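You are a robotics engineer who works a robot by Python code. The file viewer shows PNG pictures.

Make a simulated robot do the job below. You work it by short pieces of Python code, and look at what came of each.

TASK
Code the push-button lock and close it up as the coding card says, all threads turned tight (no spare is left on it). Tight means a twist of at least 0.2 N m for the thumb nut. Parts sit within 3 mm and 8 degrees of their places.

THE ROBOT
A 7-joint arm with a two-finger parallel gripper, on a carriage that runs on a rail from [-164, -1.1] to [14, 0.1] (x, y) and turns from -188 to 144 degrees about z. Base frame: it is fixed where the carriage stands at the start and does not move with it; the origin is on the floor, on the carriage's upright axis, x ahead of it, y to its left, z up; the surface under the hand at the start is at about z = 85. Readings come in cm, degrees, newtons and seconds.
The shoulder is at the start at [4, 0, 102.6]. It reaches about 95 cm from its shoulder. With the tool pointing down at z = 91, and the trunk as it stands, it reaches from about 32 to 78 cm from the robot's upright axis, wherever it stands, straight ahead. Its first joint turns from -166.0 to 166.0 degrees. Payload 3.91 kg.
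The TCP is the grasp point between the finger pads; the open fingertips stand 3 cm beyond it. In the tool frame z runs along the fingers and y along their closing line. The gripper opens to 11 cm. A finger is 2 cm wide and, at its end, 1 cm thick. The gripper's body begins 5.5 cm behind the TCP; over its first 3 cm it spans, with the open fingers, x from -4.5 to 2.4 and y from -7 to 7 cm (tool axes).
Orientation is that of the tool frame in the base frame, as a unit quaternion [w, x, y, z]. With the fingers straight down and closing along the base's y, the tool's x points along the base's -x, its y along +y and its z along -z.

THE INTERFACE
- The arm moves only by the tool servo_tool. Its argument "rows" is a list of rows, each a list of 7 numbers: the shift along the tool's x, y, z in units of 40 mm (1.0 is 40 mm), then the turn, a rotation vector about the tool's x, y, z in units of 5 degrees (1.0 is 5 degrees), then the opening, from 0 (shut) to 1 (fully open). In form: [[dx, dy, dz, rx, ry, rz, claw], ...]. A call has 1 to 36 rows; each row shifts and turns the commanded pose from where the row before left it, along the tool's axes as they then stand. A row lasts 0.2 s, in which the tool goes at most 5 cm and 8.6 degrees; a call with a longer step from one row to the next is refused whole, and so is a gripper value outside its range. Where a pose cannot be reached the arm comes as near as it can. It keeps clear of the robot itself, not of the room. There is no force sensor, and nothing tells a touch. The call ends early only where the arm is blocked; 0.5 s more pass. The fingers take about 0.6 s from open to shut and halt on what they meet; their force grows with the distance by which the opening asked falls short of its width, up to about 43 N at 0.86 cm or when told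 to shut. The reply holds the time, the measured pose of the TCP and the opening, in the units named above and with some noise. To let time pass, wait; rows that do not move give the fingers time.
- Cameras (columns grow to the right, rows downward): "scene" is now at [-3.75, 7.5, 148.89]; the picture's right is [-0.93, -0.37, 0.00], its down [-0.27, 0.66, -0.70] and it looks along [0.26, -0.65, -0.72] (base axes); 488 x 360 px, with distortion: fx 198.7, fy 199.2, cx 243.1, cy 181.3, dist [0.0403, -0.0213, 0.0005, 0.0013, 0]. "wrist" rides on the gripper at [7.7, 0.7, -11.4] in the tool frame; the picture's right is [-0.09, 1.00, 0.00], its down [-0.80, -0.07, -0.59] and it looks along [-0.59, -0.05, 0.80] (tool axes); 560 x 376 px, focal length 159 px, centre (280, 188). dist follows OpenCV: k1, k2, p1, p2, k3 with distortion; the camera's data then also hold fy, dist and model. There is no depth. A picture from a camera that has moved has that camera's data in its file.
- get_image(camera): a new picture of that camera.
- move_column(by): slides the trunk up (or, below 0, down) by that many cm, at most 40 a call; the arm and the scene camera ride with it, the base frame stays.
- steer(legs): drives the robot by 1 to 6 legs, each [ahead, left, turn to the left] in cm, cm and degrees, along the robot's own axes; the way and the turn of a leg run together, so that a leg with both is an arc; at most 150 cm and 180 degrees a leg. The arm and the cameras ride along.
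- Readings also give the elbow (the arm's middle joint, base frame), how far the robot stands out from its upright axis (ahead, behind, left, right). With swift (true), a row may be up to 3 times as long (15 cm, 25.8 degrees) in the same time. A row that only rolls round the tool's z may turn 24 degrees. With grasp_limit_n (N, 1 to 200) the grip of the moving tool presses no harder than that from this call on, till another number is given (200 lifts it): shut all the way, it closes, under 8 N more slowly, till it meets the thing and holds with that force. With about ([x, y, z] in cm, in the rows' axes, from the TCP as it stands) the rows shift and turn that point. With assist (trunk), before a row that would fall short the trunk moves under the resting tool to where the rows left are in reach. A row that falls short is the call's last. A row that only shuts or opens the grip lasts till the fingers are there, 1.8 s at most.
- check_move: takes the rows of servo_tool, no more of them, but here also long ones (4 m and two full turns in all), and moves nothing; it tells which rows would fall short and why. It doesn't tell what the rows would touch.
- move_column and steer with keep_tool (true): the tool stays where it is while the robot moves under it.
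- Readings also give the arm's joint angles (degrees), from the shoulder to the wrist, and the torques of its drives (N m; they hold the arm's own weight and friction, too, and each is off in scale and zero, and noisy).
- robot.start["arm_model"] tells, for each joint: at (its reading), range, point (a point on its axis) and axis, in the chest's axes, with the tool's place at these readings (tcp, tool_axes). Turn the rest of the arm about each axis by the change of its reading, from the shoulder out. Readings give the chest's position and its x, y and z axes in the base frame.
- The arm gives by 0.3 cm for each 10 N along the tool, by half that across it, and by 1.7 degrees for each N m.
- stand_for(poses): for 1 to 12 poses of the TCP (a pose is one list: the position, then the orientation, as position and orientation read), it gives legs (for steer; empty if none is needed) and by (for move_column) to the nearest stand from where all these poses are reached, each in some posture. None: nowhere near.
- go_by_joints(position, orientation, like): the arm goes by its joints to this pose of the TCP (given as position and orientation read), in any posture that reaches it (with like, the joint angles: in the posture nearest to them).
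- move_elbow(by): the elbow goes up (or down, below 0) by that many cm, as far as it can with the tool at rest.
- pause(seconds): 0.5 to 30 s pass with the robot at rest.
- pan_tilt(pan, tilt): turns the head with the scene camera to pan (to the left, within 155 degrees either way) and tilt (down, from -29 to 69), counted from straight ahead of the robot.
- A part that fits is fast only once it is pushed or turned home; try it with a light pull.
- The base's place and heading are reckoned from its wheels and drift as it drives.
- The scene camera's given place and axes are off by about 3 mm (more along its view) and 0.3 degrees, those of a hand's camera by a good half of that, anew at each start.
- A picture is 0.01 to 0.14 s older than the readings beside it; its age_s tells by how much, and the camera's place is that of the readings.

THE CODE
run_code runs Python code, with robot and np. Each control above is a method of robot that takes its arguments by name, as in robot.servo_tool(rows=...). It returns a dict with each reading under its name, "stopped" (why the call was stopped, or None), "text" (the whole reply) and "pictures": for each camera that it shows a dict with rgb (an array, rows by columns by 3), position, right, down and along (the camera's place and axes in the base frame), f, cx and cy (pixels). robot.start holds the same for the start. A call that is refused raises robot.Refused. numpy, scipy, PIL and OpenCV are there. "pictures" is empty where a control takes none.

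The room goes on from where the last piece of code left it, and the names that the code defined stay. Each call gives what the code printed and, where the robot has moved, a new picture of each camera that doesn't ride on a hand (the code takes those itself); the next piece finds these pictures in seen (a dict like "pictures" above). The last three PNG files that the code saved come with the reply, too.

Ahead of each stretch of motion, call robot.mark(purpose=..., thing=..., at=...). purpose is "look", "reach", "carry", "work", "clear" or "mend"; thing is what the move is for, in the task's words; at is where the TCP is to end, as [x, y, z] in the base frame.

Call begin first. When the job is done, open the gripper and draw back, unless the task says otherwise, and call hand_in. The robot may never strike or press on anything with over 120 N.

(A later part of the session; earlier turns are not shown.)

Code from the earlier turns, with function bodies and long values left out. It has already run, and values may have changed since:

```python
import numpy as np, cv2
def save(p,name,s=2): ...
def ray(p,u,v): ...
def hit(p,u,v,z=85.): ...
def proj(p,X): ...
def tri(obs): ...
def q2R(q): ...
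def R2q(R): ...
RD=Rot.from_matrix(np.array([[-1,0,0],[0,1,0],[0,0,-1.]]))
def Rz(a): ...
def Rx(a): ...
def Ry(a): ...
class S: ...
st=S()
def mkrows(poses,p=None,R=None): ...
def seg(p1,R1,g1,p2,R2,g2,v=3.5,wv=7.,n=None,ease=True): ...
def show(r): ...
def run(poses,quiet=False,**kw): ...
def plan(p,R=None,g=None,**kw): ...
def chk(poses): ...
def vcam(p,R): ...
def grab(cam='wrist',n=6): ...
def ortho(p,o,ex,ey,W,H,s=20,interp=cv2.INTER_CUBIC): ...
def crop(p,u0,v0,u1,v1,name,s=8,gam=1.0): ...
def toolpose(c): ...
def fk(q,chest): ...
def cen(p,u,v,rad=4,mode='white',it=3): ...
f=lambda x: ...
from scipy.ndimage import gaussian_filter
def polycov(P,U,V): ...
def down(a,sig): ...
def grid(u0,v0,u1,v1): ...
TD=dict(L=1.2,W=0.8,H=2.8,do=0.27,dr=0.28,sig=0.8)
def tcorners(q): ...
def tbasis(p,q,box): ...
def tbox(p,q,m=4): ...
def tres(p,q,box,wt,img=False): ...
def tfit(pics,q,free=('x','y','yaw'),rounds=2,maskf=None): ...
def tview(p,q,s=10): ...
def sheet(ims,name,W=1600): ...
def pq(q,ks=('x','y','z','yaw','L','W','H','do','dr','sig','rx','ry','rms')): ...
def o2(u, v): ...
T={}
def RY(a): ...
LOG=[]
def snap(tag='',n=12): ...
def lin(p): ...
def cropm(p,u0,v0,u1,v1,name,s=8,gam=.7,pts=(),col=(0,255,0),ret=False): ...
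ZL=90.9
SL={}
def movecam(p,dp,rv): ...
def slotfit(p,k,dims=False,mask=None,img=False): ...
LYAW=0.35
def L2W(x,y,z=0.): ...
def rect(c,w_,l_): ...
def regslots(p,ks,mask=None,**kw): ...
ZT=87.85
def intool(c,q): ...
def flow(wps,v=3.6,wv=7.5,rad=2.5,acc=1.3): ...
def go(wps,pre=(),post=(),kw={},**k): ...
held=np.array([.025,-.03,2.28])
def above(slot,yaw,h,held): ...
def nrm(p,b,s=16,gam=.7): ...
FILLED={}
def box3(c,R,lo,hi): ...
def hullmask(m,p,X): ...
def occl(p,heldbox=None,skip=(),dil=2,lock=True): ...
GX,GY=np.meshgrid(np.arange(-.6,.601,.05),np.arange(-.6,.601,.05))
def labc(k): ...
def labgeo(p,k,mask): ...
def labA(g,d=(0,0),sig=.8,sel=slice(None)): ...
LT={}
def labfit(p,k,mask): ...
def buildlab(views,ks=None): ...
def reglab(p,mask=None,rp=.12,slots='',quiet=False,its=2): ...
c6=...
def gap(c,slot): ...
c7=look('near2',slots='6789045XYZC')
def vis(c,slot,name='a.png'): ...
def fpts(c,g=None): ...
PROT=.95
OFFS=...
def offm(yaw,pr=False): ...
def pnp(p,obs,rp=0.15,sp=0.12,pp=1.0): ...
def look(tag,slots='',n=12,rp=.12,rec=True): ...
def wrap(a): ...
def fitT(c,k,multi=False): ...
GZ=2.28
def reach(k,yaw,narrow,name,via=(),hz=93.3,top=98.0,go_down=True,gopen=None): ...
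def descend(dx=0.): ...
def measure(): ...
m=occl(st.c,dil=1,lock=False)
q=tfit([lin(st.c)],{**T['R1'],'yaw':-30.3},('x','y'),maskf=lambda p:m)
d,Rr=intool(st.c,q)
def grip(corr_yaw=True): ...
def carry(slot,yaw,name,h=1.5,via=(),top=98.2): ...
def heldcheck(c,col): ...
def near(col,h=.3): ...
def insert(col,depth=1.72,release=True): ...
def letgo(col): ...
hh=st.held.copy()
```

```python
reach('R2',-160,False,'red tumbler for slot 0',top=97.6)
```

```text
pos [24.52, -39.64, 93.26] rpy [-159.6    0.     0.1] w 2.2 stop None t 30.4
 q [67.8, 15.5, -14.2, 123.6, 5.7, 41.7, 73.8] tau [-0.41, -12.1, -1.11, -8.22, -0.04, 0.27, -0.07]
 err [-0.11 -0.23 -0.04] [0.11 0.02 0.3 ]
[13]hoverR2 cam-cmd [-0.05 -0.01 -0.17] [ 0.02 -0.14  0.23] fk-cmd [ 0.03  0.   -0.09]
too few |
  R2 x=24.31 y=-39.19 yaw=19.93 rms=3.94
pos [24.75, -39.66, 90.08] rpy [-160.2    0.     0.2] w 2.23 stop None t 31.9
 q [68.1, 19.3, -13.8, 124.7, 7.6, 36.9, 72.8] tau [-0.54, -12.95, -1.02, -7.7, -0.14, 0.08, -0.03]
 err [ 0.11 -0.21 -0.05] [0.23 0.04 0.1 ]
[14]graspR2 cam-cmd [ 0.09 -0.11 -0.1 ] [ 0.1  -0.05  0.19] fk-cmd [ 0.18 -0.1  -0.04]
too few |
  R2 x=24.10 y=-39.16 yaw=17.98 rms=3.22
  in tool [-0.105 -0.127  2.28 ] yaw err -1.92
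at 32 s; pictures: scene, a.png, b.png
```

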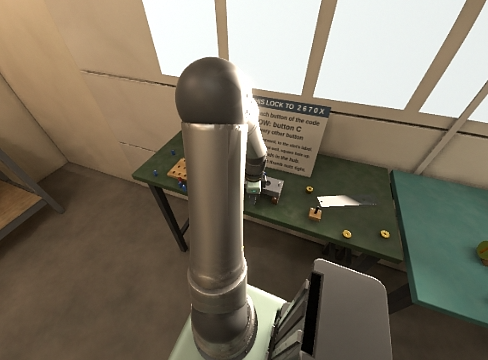

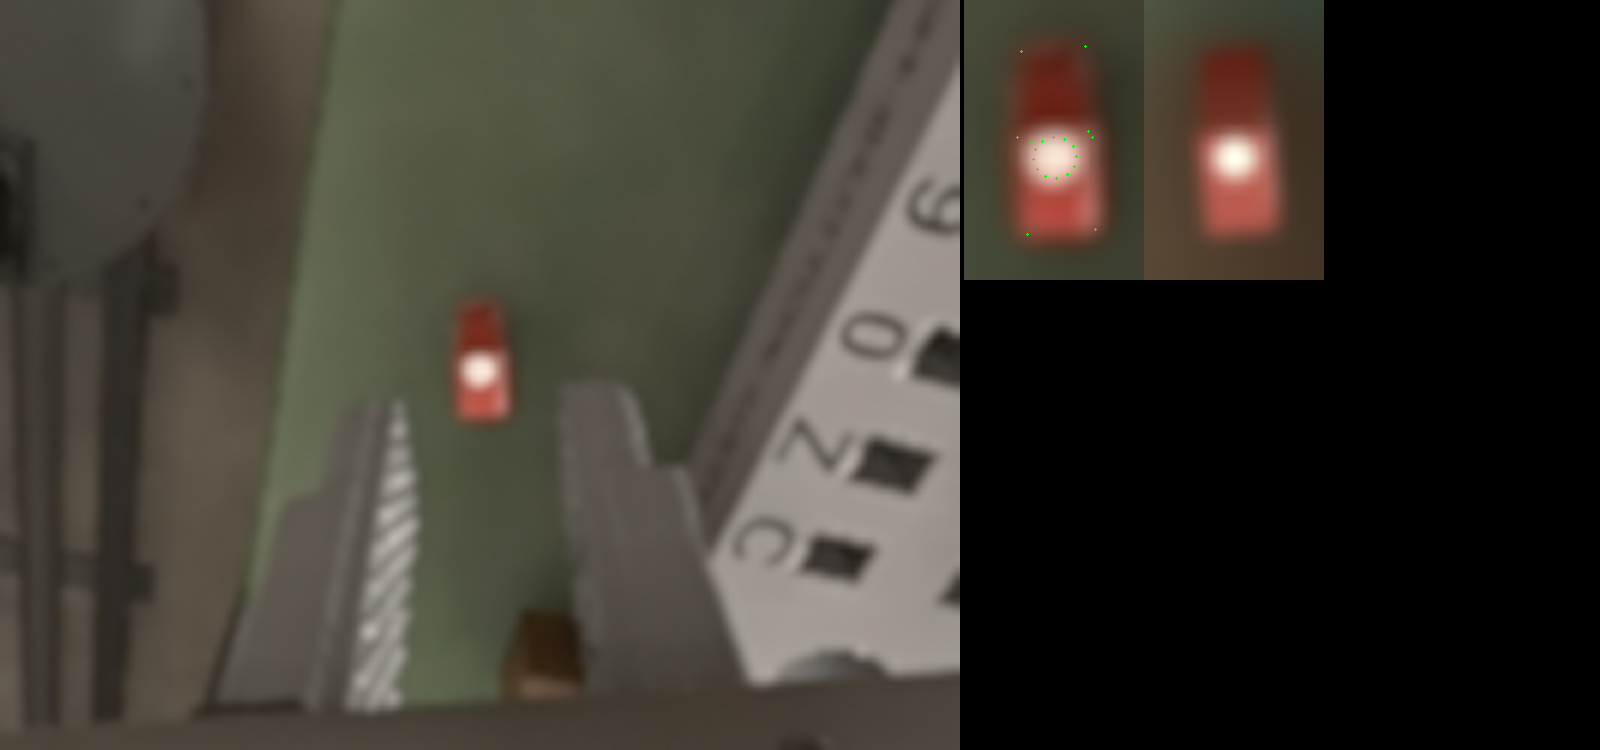

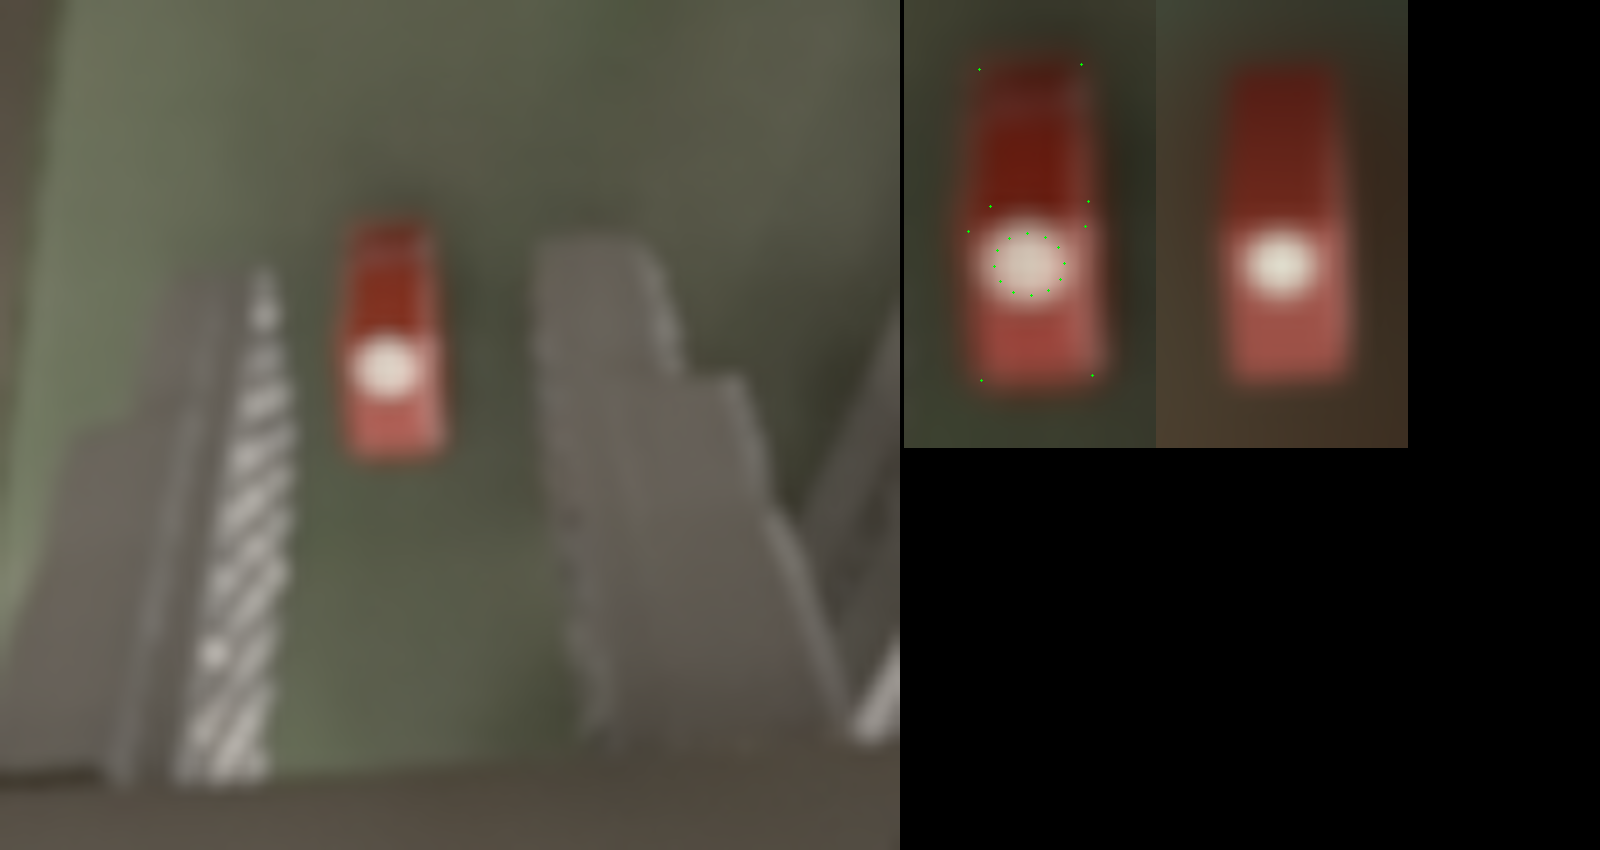

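```python
def coarse(c):
    m=occl(c,c.get('heldbox'),dil=3); G=((c['f32']/255)**2.2).mean(2).astype(np.float32); sc=np.zeros((25,25)); n=0; s_=20
    for k in LT:
        if labgeo(c,k,m) is None: continue
        o=labc(k)+Rz(LYAW).apply([-1.2,-1.2,0]); xs=np.arange(49)/s_; uu,vv=np.meshgrid(xs,xs)
        X=o+Rz(LYAW).apply(np.c_[uu.ravel(),vv.ravel(),0*uu.ravel()]); q=proj(c,X).reshape(49,49,2).astype(np.float32)
        I=cv2.remap(G,q[...,0],q[...,1],cv2.INTER_LINEAR,borderMode=cv2.BORDER_REPLICATE); t=-gaussian_filter(LT[k].reshape(GX.shape),1.8).astype(np.float32)
        sc+=cv2.matchTemplate(I,t,cv2.TM_CCOEFF_NORMED); n+=1
    if n<2: return None
    j,i=np.unravel_index(sc.argmax(),sc.shape); return movecam(c,-Rz(LYAW).apply([(i-12)/s_,(j-12)/s_,0]),[0,0,0])
def reglab(p,mask=None,rp=.12,slots='',quiet=False,its=2):
    c=movecam(p,p['prior']-toolpose(p)[0],[0,0,0]) if 'prior' in p else p
    c=coarse(c)
    if c is None: print('no labels'); return None
    for it in range(its):
        m=occl(c,p.get('heldbox')) if mask is None else mask; obs=[];nm=''
        for k in LT:
            o=labfit(c,k,m)
            if o and o['rms']<.09 and o['amp']>.45 and np.abs(o['d']).max()<3.5: obs.append((labc(k),o['uv']));nm+=k
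        nm+='|'
        for k in slots:
            o=slotfit(c,k,mask=m)
            if o and o['rms']<.1: obs.append((SL[k],o['uv']));nm+=k
        if len(obs)<2: print('too few',nm); return None
        c,x,e=pnp(p,obs,rp=rp,sp=.1,pp=.3)
    if not quiet: print('reg',nm,x.round(3),'rms',e.std().round(3))
    c['mask']=occl(c,p.get('heldbox')); c['obs']=obs; return c
for i in(13,14):
    c=reglab(LOG[i],its=3)
    if c is not None:
        pt,Rt=toolpose(c); print(pt-c['cmd'][0],offm(st.yaw)); q=fitT(c,'R2'); print(intool(c,q)[0])
```

```text
reg 167384950ZYC| [-0.009 -0.022 -0.113  0.02   0.347 -0.   ] rms 0.092
[-0.482  0.182 -0.072] [-0.404  0.201 -0.004]
  R2 x=24.22 y=-39.20 yaw=19.64 rms=3.91
[0.102 0.004 5.377]
reg 7384950Z| [ 0.165 -0.048 -0.11   0.029  0.37  -0.129] rms 0.113
[-0.317  0.176 -0.067] [-0.404  0.201 -0.004]
  R2 x=24.21 y=-39.17 yaw=17.69 rms=3.22
[-0.07  -0.124  2.218]
at 32 s; pictures: none, as the robot has not moved
```

```python
st.d=np.array([-.07,-.124,2.22]); st.dyaw=0
OFFS.append((-160,np.array([-.4,.18,-.07])))
def closed():
    c=look('closed',rec=False); pt,Rt=toolpose(c); z=pt[2]-ZT; print('  held z',round(z,3),'was',st.held[2].round(3))
    if c['reg']: st.held[2]=.5*(z+st.held[2])
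    sheet([cropm(c,240,130,330,215,'',10,.6,box3(pt,Rt,st.held-st.hs,st.held+st.hs+[0,0,2.7]),ret=True)],'c.png')
grip(); closed(); carry('0',-90,'red tumbler to slot 0'); heldcheck(st.c,'R')
```

```text
pos [24.71, -39.46, 90.14] rpy [-160.2    0.     0.2] w 0.74 stop None t 33.2
 q [68.2, 19.2, -13.8, 124.9, 7.6, 36.8, 72.7] tau [-0.62, -13.2, -2.01, -7.62, -0.1, 0.17, -0.06]
 err [ 0.1  -0.1   0.01] [0.23 0.04 0.1 ]
[15]closed cam-cmd [-0.01 -0.17 -0.01] [ 0.11 -0.14  0.18] fk-cmd [ 0.12 -0.09 -0.06]
reg 7384950Z| [-0.265  0.29  -0.111  0.023  0.441 -0.136] rms 0.104
  off [-0.372  0.142 -0.06 ] pred [-0.401  0.186 -0.008] [0.14 0.3  0.04]
  held z 2.224 was 2.22
pos [28.18, -45.58, 97.43] rpy [-89.5   0.1  -0.1] w 0.7 stop None t 36.5
 q [75.1, 19.4, -2.7, 108.9, 1.1, 51.6, 11.1] tau [-0.67, -14.45, -0.76, -8.95, -0.02, 0.24, 0.01]
 err [0.06 0.   0.1 ] [-0.08  0.08  0.14]
[16]hover0 cam-cmd [-0.18  0.07  0.05] [-0.03  0.    0.23] fk-cmd [ 0.11  0.   -0.03]
reg 167890ZC| [-0.026 -0.084 -0.063 -0.061 -0.038 -0.146] rms 0.077
  off [-0.222 -0.023 -0.001] pred [-0.2   -0.058 -0.008] [-0.09 -0.03  0.09]
  foot-slot [-0.018  0.027  1.507]
  held px: du -0.47 width 7.55 (model 7.56) dv -0.50 [  3.   3.  11.  36.  74. 102. 118. 113.  93.  78.]
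at 36 s; pictures: scene, c.png, a.png, b.png
```

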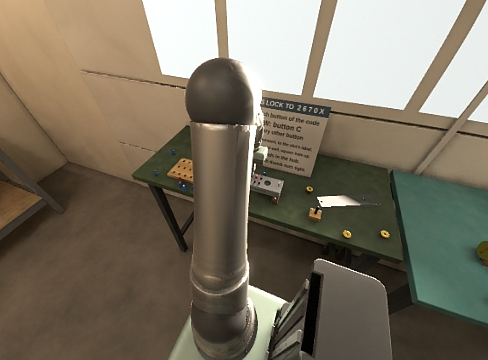

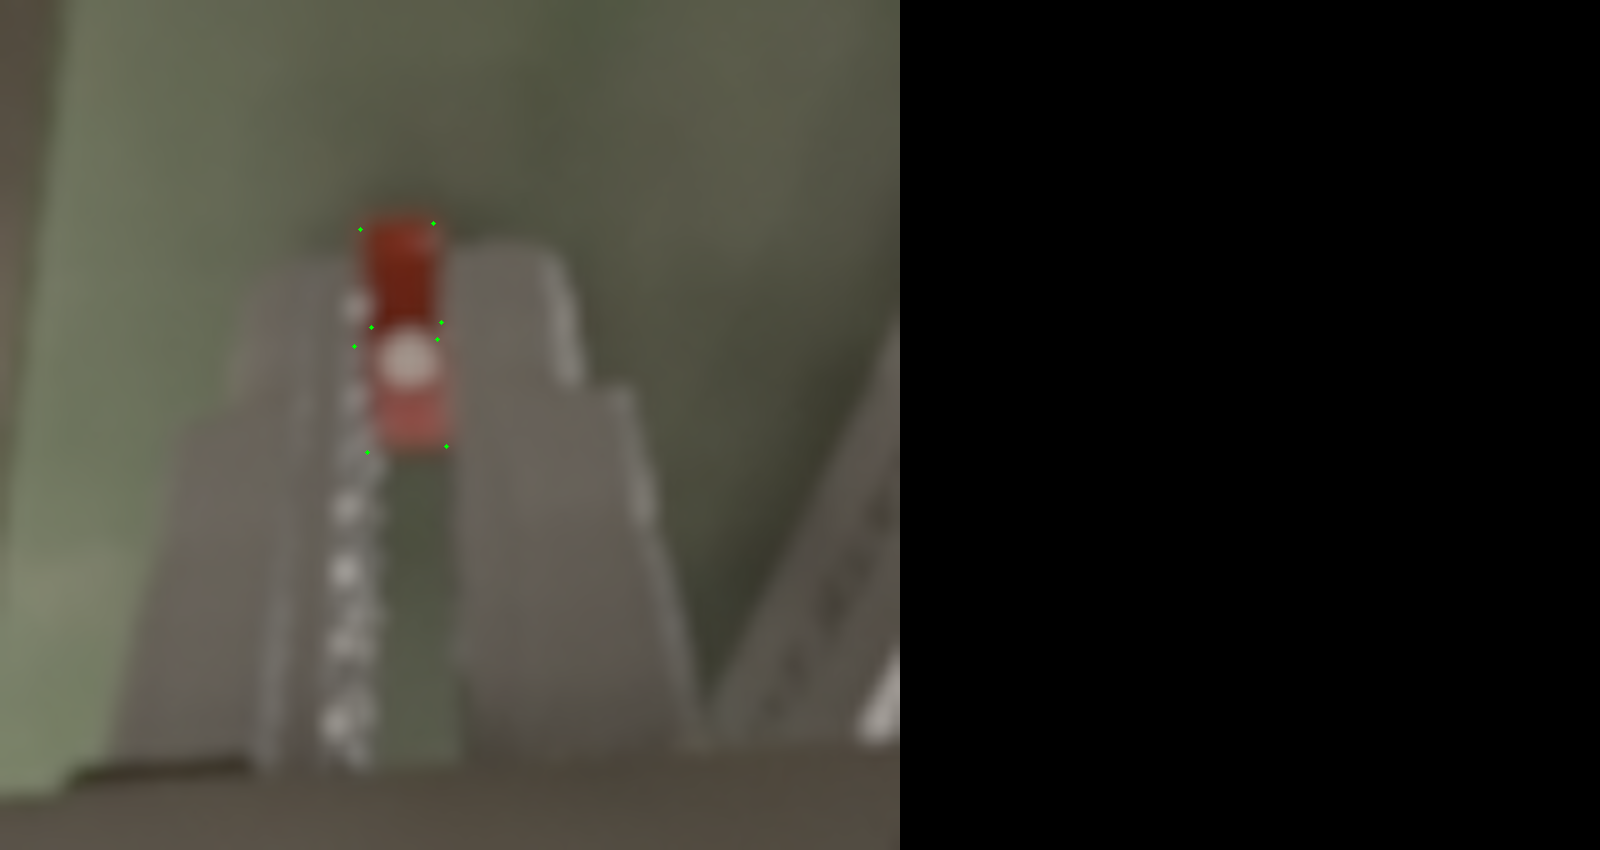

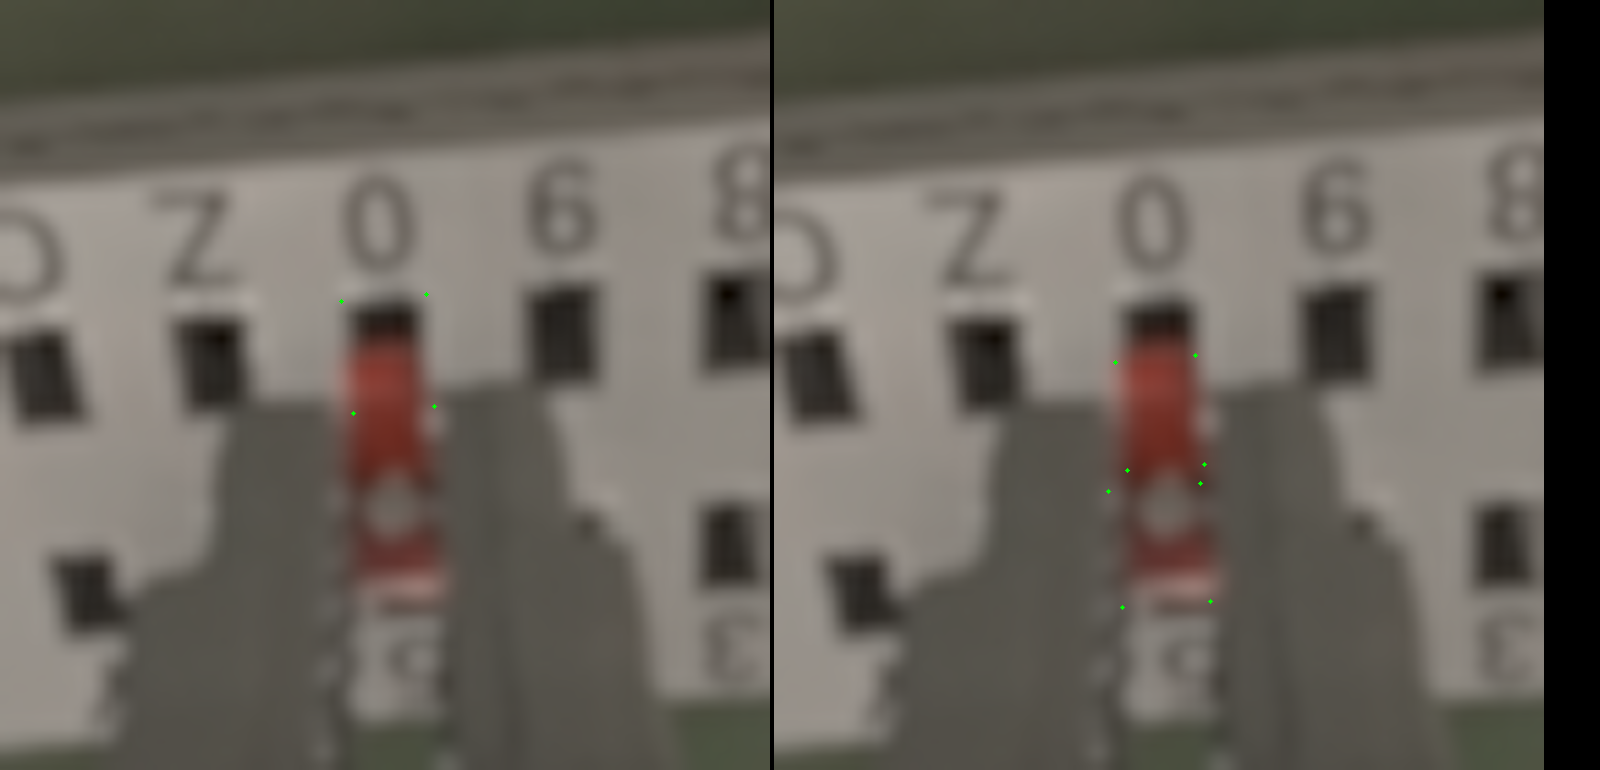

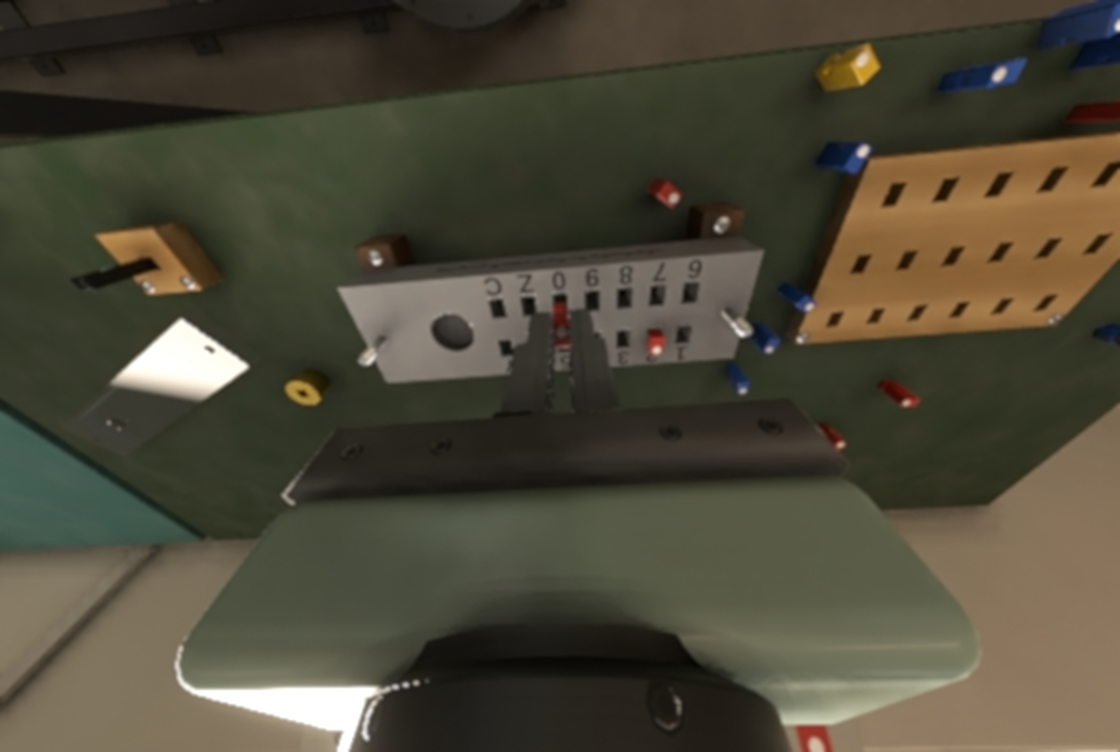

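```python
st.held[0]+=.045; st.held[1]=-.04; st.e=gap(st.c,'0')
def enter():
    e=st.e.copy(); P=st.p-[e[0]*.8,e[1]*.8,0]; z0=st.p[2]-e[2]
    run([(np.r_[P[:2],z0+z],st.R,0) for z in(min(e[2]-.05,.18),.03,-.15,-.35)])
    st.c=c=look('enter'+st.slot,rec=False); st.e=gap(c,st.slot); vis(c,st.slot,'b.png')
    return st.e[2]<-.22
def seat(col,depth=1.75):
    e=st.e.copy(); P=st.p-[e[0]*.6,e[1]*.6,0]; z0=st.p[2]-e[2]
    run([(np.r_[P[:2],z0+z],st.R,0) for z in(-.8,-1.4,-depth)])
    st.c=c=look('in'+st.slot,rec=False); st.e=gap(c,st.slot); vis(c,st.slot,'b.png')
    if abs(st.e[2]+depth)<.18: letgo(col)
    else: print('NOT RELEASED')
near('R')
if np.abs(st.e[:2]).max()<.08 and enter(): seat('R')
```

```text
foot-slot [-0.029  0.072  1.507]
pos [28.19, -45.77, 96.23] rpy [-89.5   0.1  -0.2] w 0.7 stop None t 37.6
 q [75.0, 20.5, -2.8, 109.2, 1.3, 50.2, 11.0] tau [-0.18, -14.84, -0.86, -8.56, -0.09, 0.14, -0.06]
 err [ 0.04 -0.11  0.11] [-0.24  0.08  0.14]
[17]near0 cam-cmd [ 0.02 -0.12  0.2 ] [0.04 0.01 0.15] fk-cmd [ 0.17 -0.09  0.12]
reg 167890ZC| [-0.198  0.001 -0.022 -0.066 -0.106 -0.115] rms 0.058
  off [-0.176 -0.134  0.188] pred [-0.207 -0.047 -0.012] [-0.03 -0.1   0.03]
  foot-slot [ 0.051 -0.106  0.489]
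  held px: du 0.10 width 8.18 (model 7.57) dv 0.07 [11.  9.  9. 24. 52. 71. 83. 82. 72. 64.]
at 38 s; pictures: scene, a.png
```

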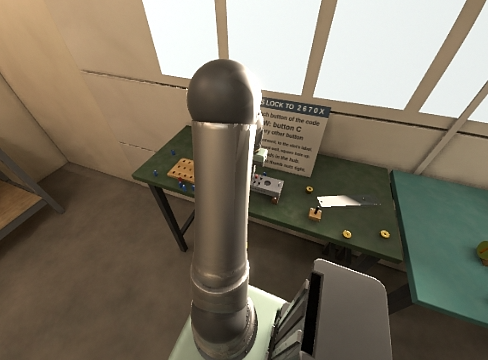

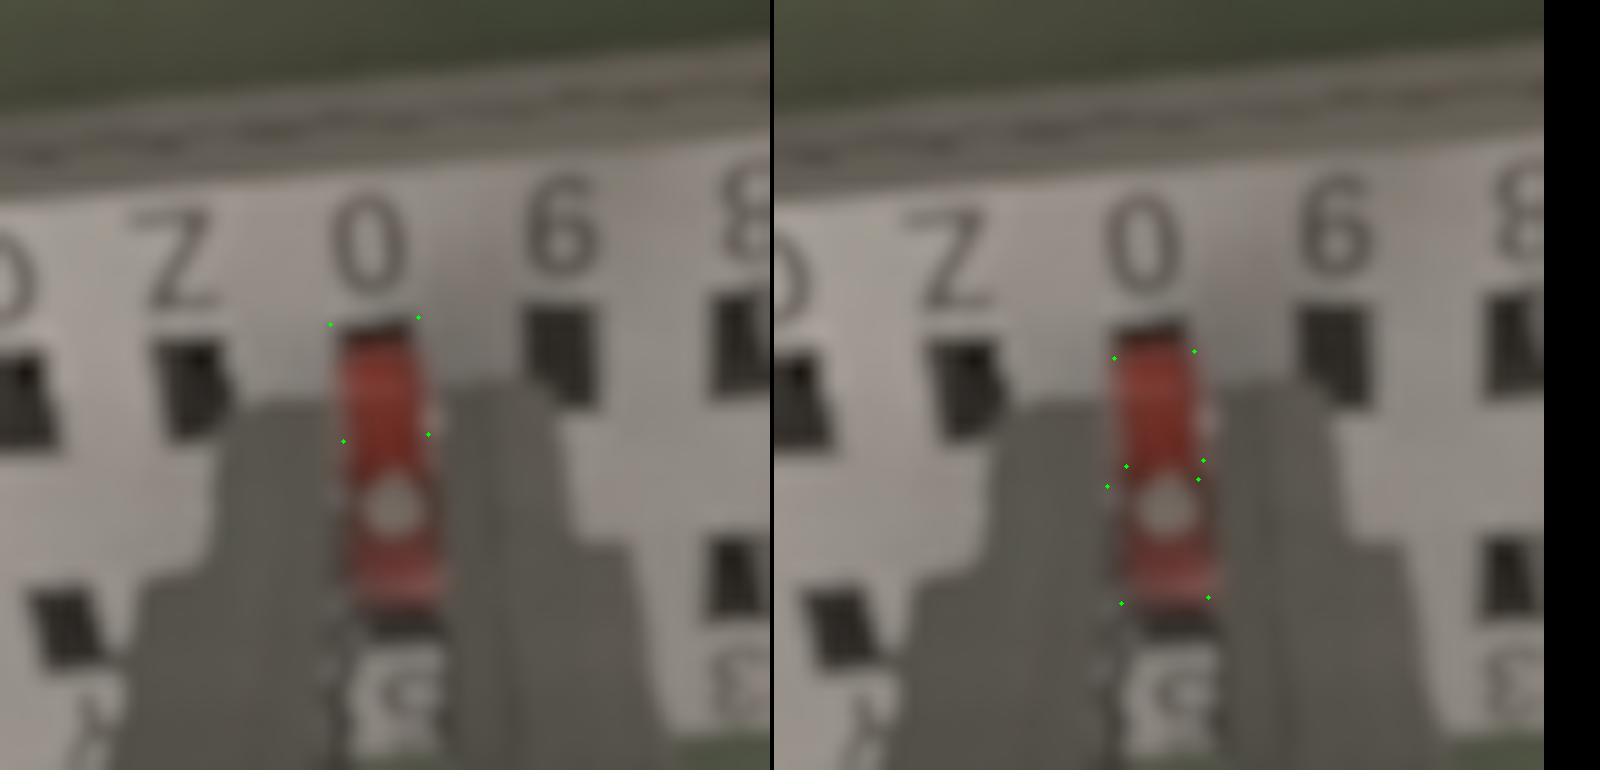

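```python
c=look('again',rec=False); gap(c,'0')
P=st.p+[-.04,.08,-.2]
run([(P,st.R,0),(P,st.R,0)])
st.c=c=look('near'+st.slot); st.e=gap(c,st.slot); vis(c,st.slot)
```

```text
[18]again cam-cmd [ 0.02 -0.12  0.2 ] [0.04 0.01 0.15] fk-cmd [ 0.17 -0.09  0.12]
reg 167890ZC| [-0.196  0.    -0.021 -0.064 -0.101 -0.118] rms 0.058
  off [-0.176 -0.134  0.188] pred [-0.198 -0.072  0.03 ] [-0.03 -0.1   0.03]
  foot-slot [ 0.051 -0.106  0.489]
pos [28.09, -45.66, 96.08] rpy [-89.5   0.1  -0.1] w 0.7 stop None t 38.1
 q [75.0, 20.5, -2.8, 109.5, 1.3, 49.8, 11.0] tau [-0.2, -14.6, -0.71, -9.01, -0.07, 0.08, -0.04]
 err [-0.02 -0.08  0.16] [-0.08  0.08  0.14]
[19]near0 cam-cmd [0.06 0.15 0.26] [-0.1  -0.1   0.12] fk-cmd [ 0.19 -0.11  0.16]
reg 167890ZC| [-0.267 -0.236 -0.091 -0.045 -0.033 -0.081] rms 0.066
  off [-0.209 -0.093  0.174] pred [-0.198 -0.072  0.03 ] [-0.14 -0.13  0.04]
  foot-slot [-0.02   0.005  0.276]
at 38 s; pictures: scene, a.png
```

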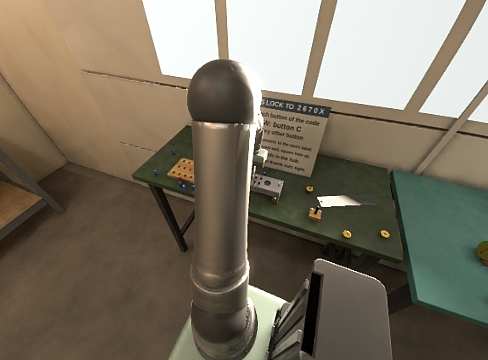

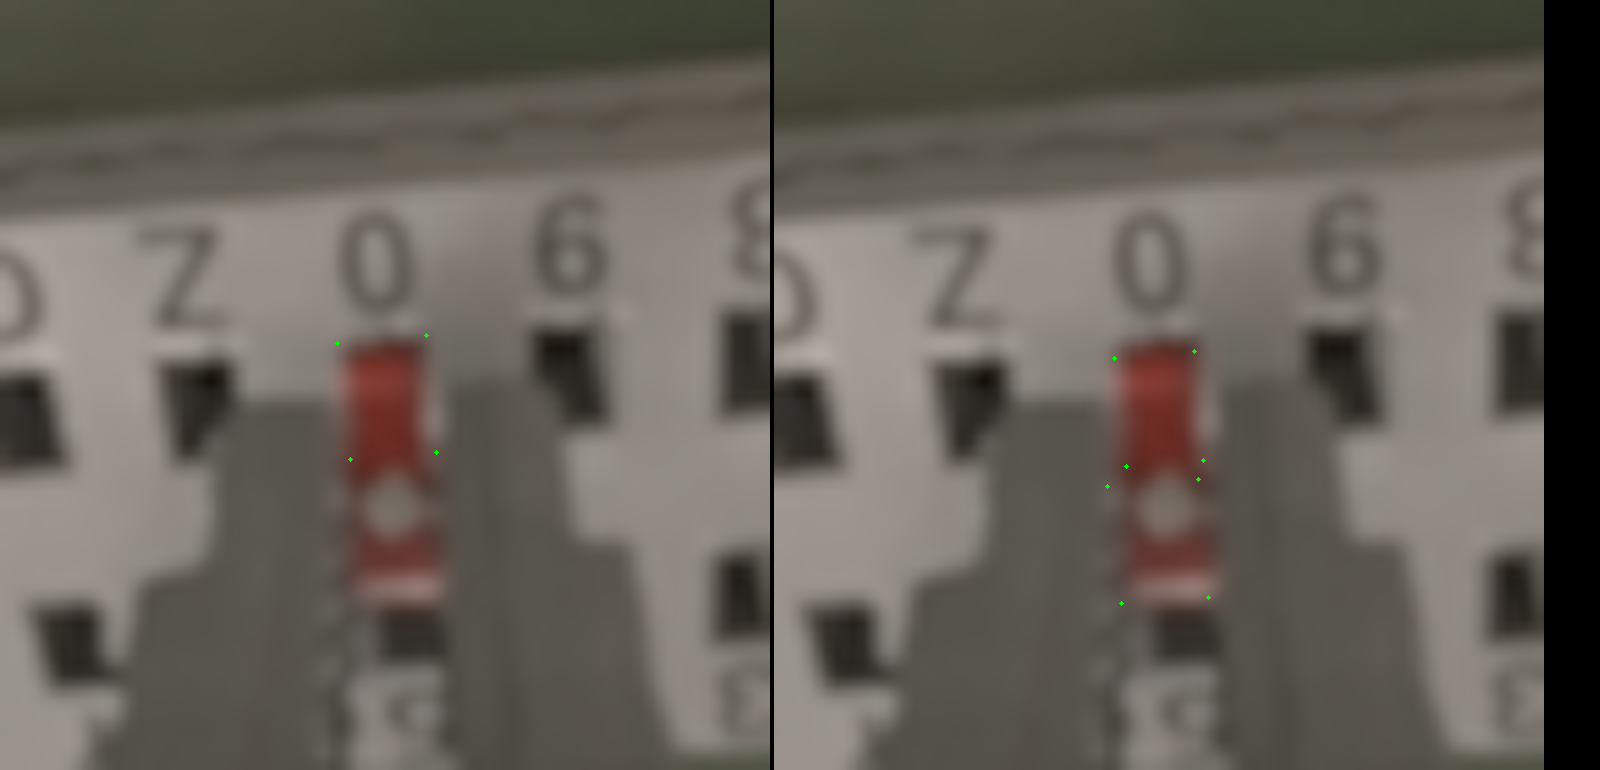

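```python
if enter(): seat('R')
```

```text
pos [28.17, -45.69, 95.31] rpy [-89.5   0.1  -0.1] w 0.7 stop None t 39.2
 q [75.0, 21.2, -2.9, 109.9, 1.4, 48.7, 10.9] tau [-0.3, -15.09, -0.57, -8.51, 0.0, 0.17, -0.08]
 err [ 0.04 -0.11  0.01] [-0.08  0.08  0.14]
[20]enter0 cam-cmd [-0.04 -0.01  0.01] [-0.   -0.09  0.2 ] fk-cmd [ 0.11 -0.14  0.01]
reg 167890ZC| [-0.173 -0.098 -0.027 -0.043 -0.03  -0.151] rms 0.046
  off [-0.231 -0.113 -0.009] pred [-0.201 -0.077  0.064] [-0.05 -0.12  0.05]
  foot-slot [-0.026 -0.01  -0.534]
pos [28.09, -45.67, 94.15] rpy [-89.5  -0.   -0.5] w 0.7 stop None t 40.3
 q [74.9, 22.1, -3.0, 110.8, 1.5, 46.7, 10.8] tau [-0.01, -14.44, -0.93, -7.12, -0.04, 0.82, -0.1]
 err [-0.05 -0.1   0.07] [-0.49 -0.    0.14]
[21]in0 cam-cmd [ 0.07 -0.05 -0.08] [-0.31 -0.1   0.1 ] fk-cmd [ 0.08 -0.09  0.03]
reg 167389ZC| [-0.349 -0.023  0.081 -0.063 -0.002 -0.036] rms 0.052
  off [-0.285 -0.087  0.009] pred [-0.201 -0.077  0.064] [-0.37 -0.1   0.06]
  foot-slot [-0.066 -0.007 -1.732]
[22]rel0 cam-cmd [-0.02  0.01  0.05] [0.14 0.16 0.19] fk-cmd [ 0.11  0.08 -0.  ]
reg 1678C| [-0.193  0.052 -0.067 -0.09  -0.068 -0.177] rms 0.095
  off [-0.224  0.051 -0.003] pred [-0.201 -0.077  0.064] [0.05 0.1  0.02]
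  seated top - slot [-0.014  0.   ] 3.57
at 41 s; pictures: scene, b.png, c.png
```

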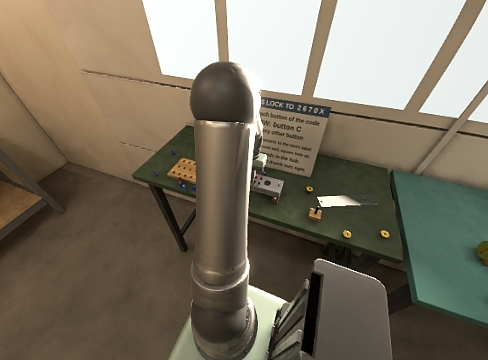

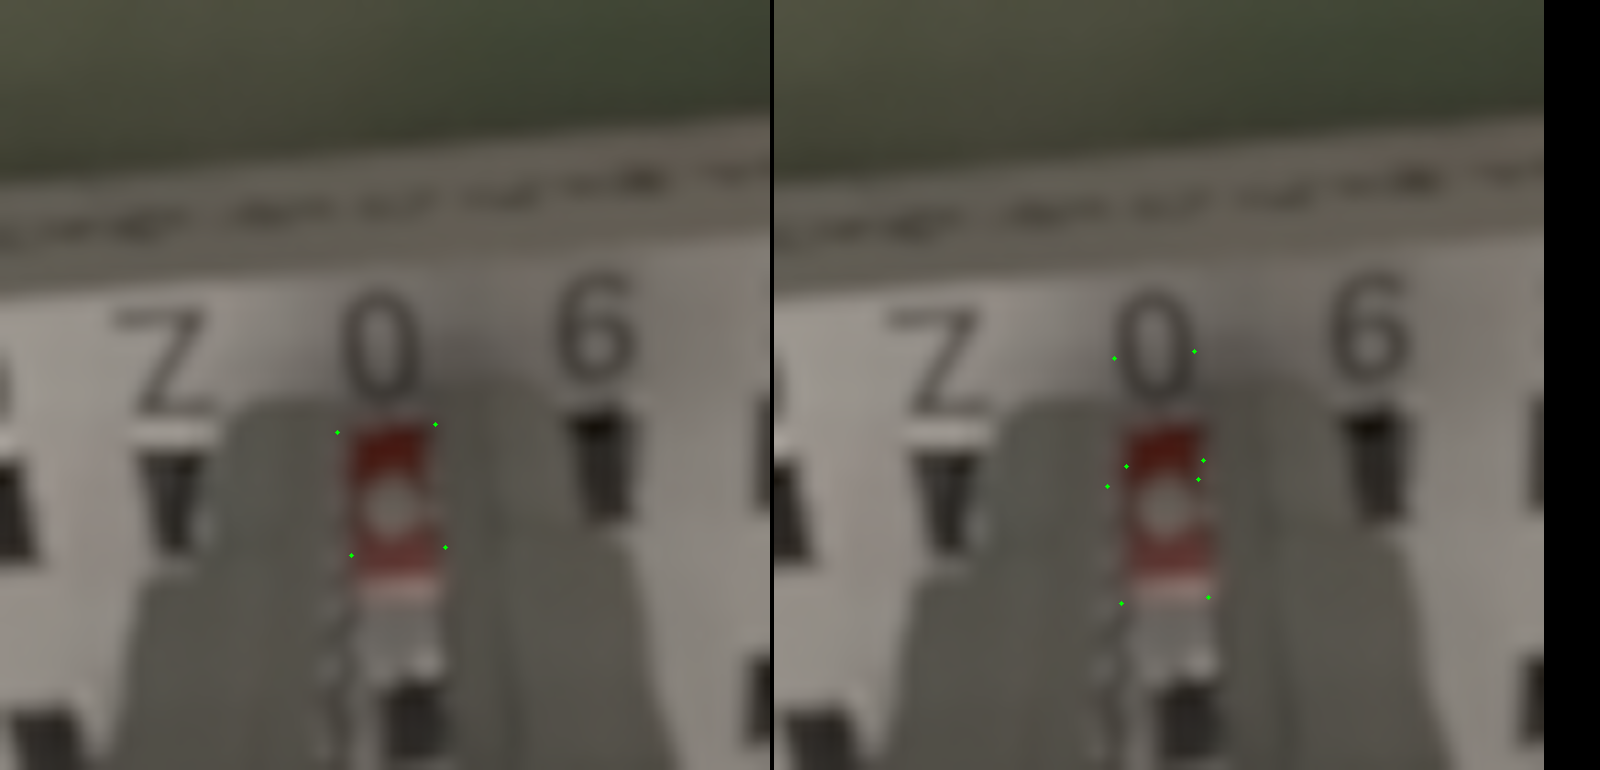

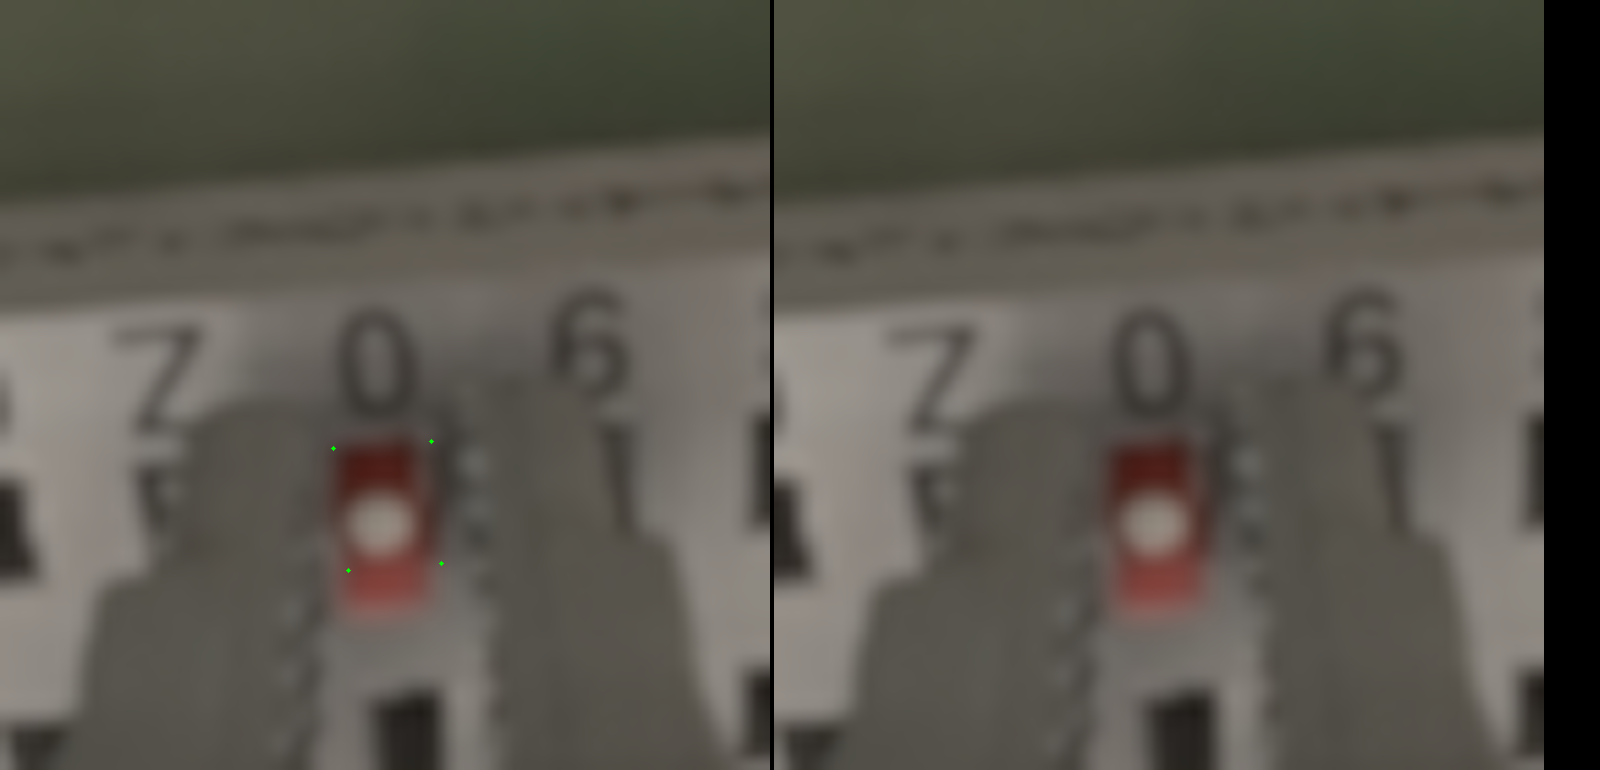

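```python
YH=.02
def descend(dx=0.):
    c=st.c; k=st.k; q=T[k]; pt,Rt=toolpose(c); cy=(Rt*RD.inv()).as_euler('zyx',degrees=True)[0]
    yaw=st.yaw+wrap(q['yaw']+st.dy-cy); off=pt-st.p+offm(yaw)-offm(st.yaw); off[2]=-.03
    P=np.array([q['x'],q['y'],ZT])-RY(yaw).apply([.12+dx,YH,GZ])-off
    go([(*P[:2],st.p[2]-1.0,yaw,st.go),(*P,yaw,st.go)],v=2,acc=.8)
    measure()
def grip(corr_yaw=True,tol=.05):
    dy=st.d[1]-YH; da=st.dyaw if (corr_yaw and abs(st.dyaw)>(1 if st.narrow else 3)) else 0
    if abs(dy)>tol or da:
        P=st.p+st.R.apply([0,dy,0]); st.yaw+=da; run([(P,RY(st.yaw),st.g)]*2,quiet=True); measure()
    run([(st.p,st.R,0.)],grasp_limit_n=15)
    st.held=st.d.copy(); st.held[1]=YH+(st.d[1]-YH)*.7; st.hs=np.array([.4,.6,0]) if st.narrow else np.array([.6,.4,0]); st.hyaw=st.dyaw if st.narrow else 0
reach('R6',0,False,'red tumbler for slot 7',top=97.8)
```

```text
pos [57.27, -58.89, 93.33] rpy [0.7 0.1 0.1] w 2.13 stop None t 44.3
 q [61.6, 61.0, 15.5, 42.4, -13.8, 78.0, -51.8] tau [-0.38, -24.78, 0.77, -10.13, -0.07, 0.21, -0.03]
 err [-0.01 -0.12  0.03] [0.11 0.12 0.14]
[23]hoverR6 cam-cmd [-0.04  0.03  0.  ] [0.09 0.04 0.11] fk-cmd [ 0.17  0.1  -0.  ]
no labels
  R6 x=57.48 y=-58.67 yaw=-184.83 rms=1.51
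pos [57.63, -58.69, 90.31] rpy [-4.8  0.1  0. ] w 2.13 stop None t 45.8
 q [61.1, 62.6, 14.2, 44.1, -13.1, 74.6, -46.2] tau [-0.06, -25.34, 0.65, -9.81, -0.08, 0.1, -0.06]
 err [0.17 0.11 0.15] [0.   0.11 0.13]
[24]graspR6 cam-cmd [0.17 0.05 0.15] [0.18 0.11 0.13] fk-cmd [ 0.24  0.17 -0.  ]
no labels
  R6 x=57.36 y=-58.78 yaw=-182.20 rms=0.85
  in tool [ 0.228 -0.098  2.374] yaw err 2.61
at 46 s; pictures: scene, a.png, b.png
```

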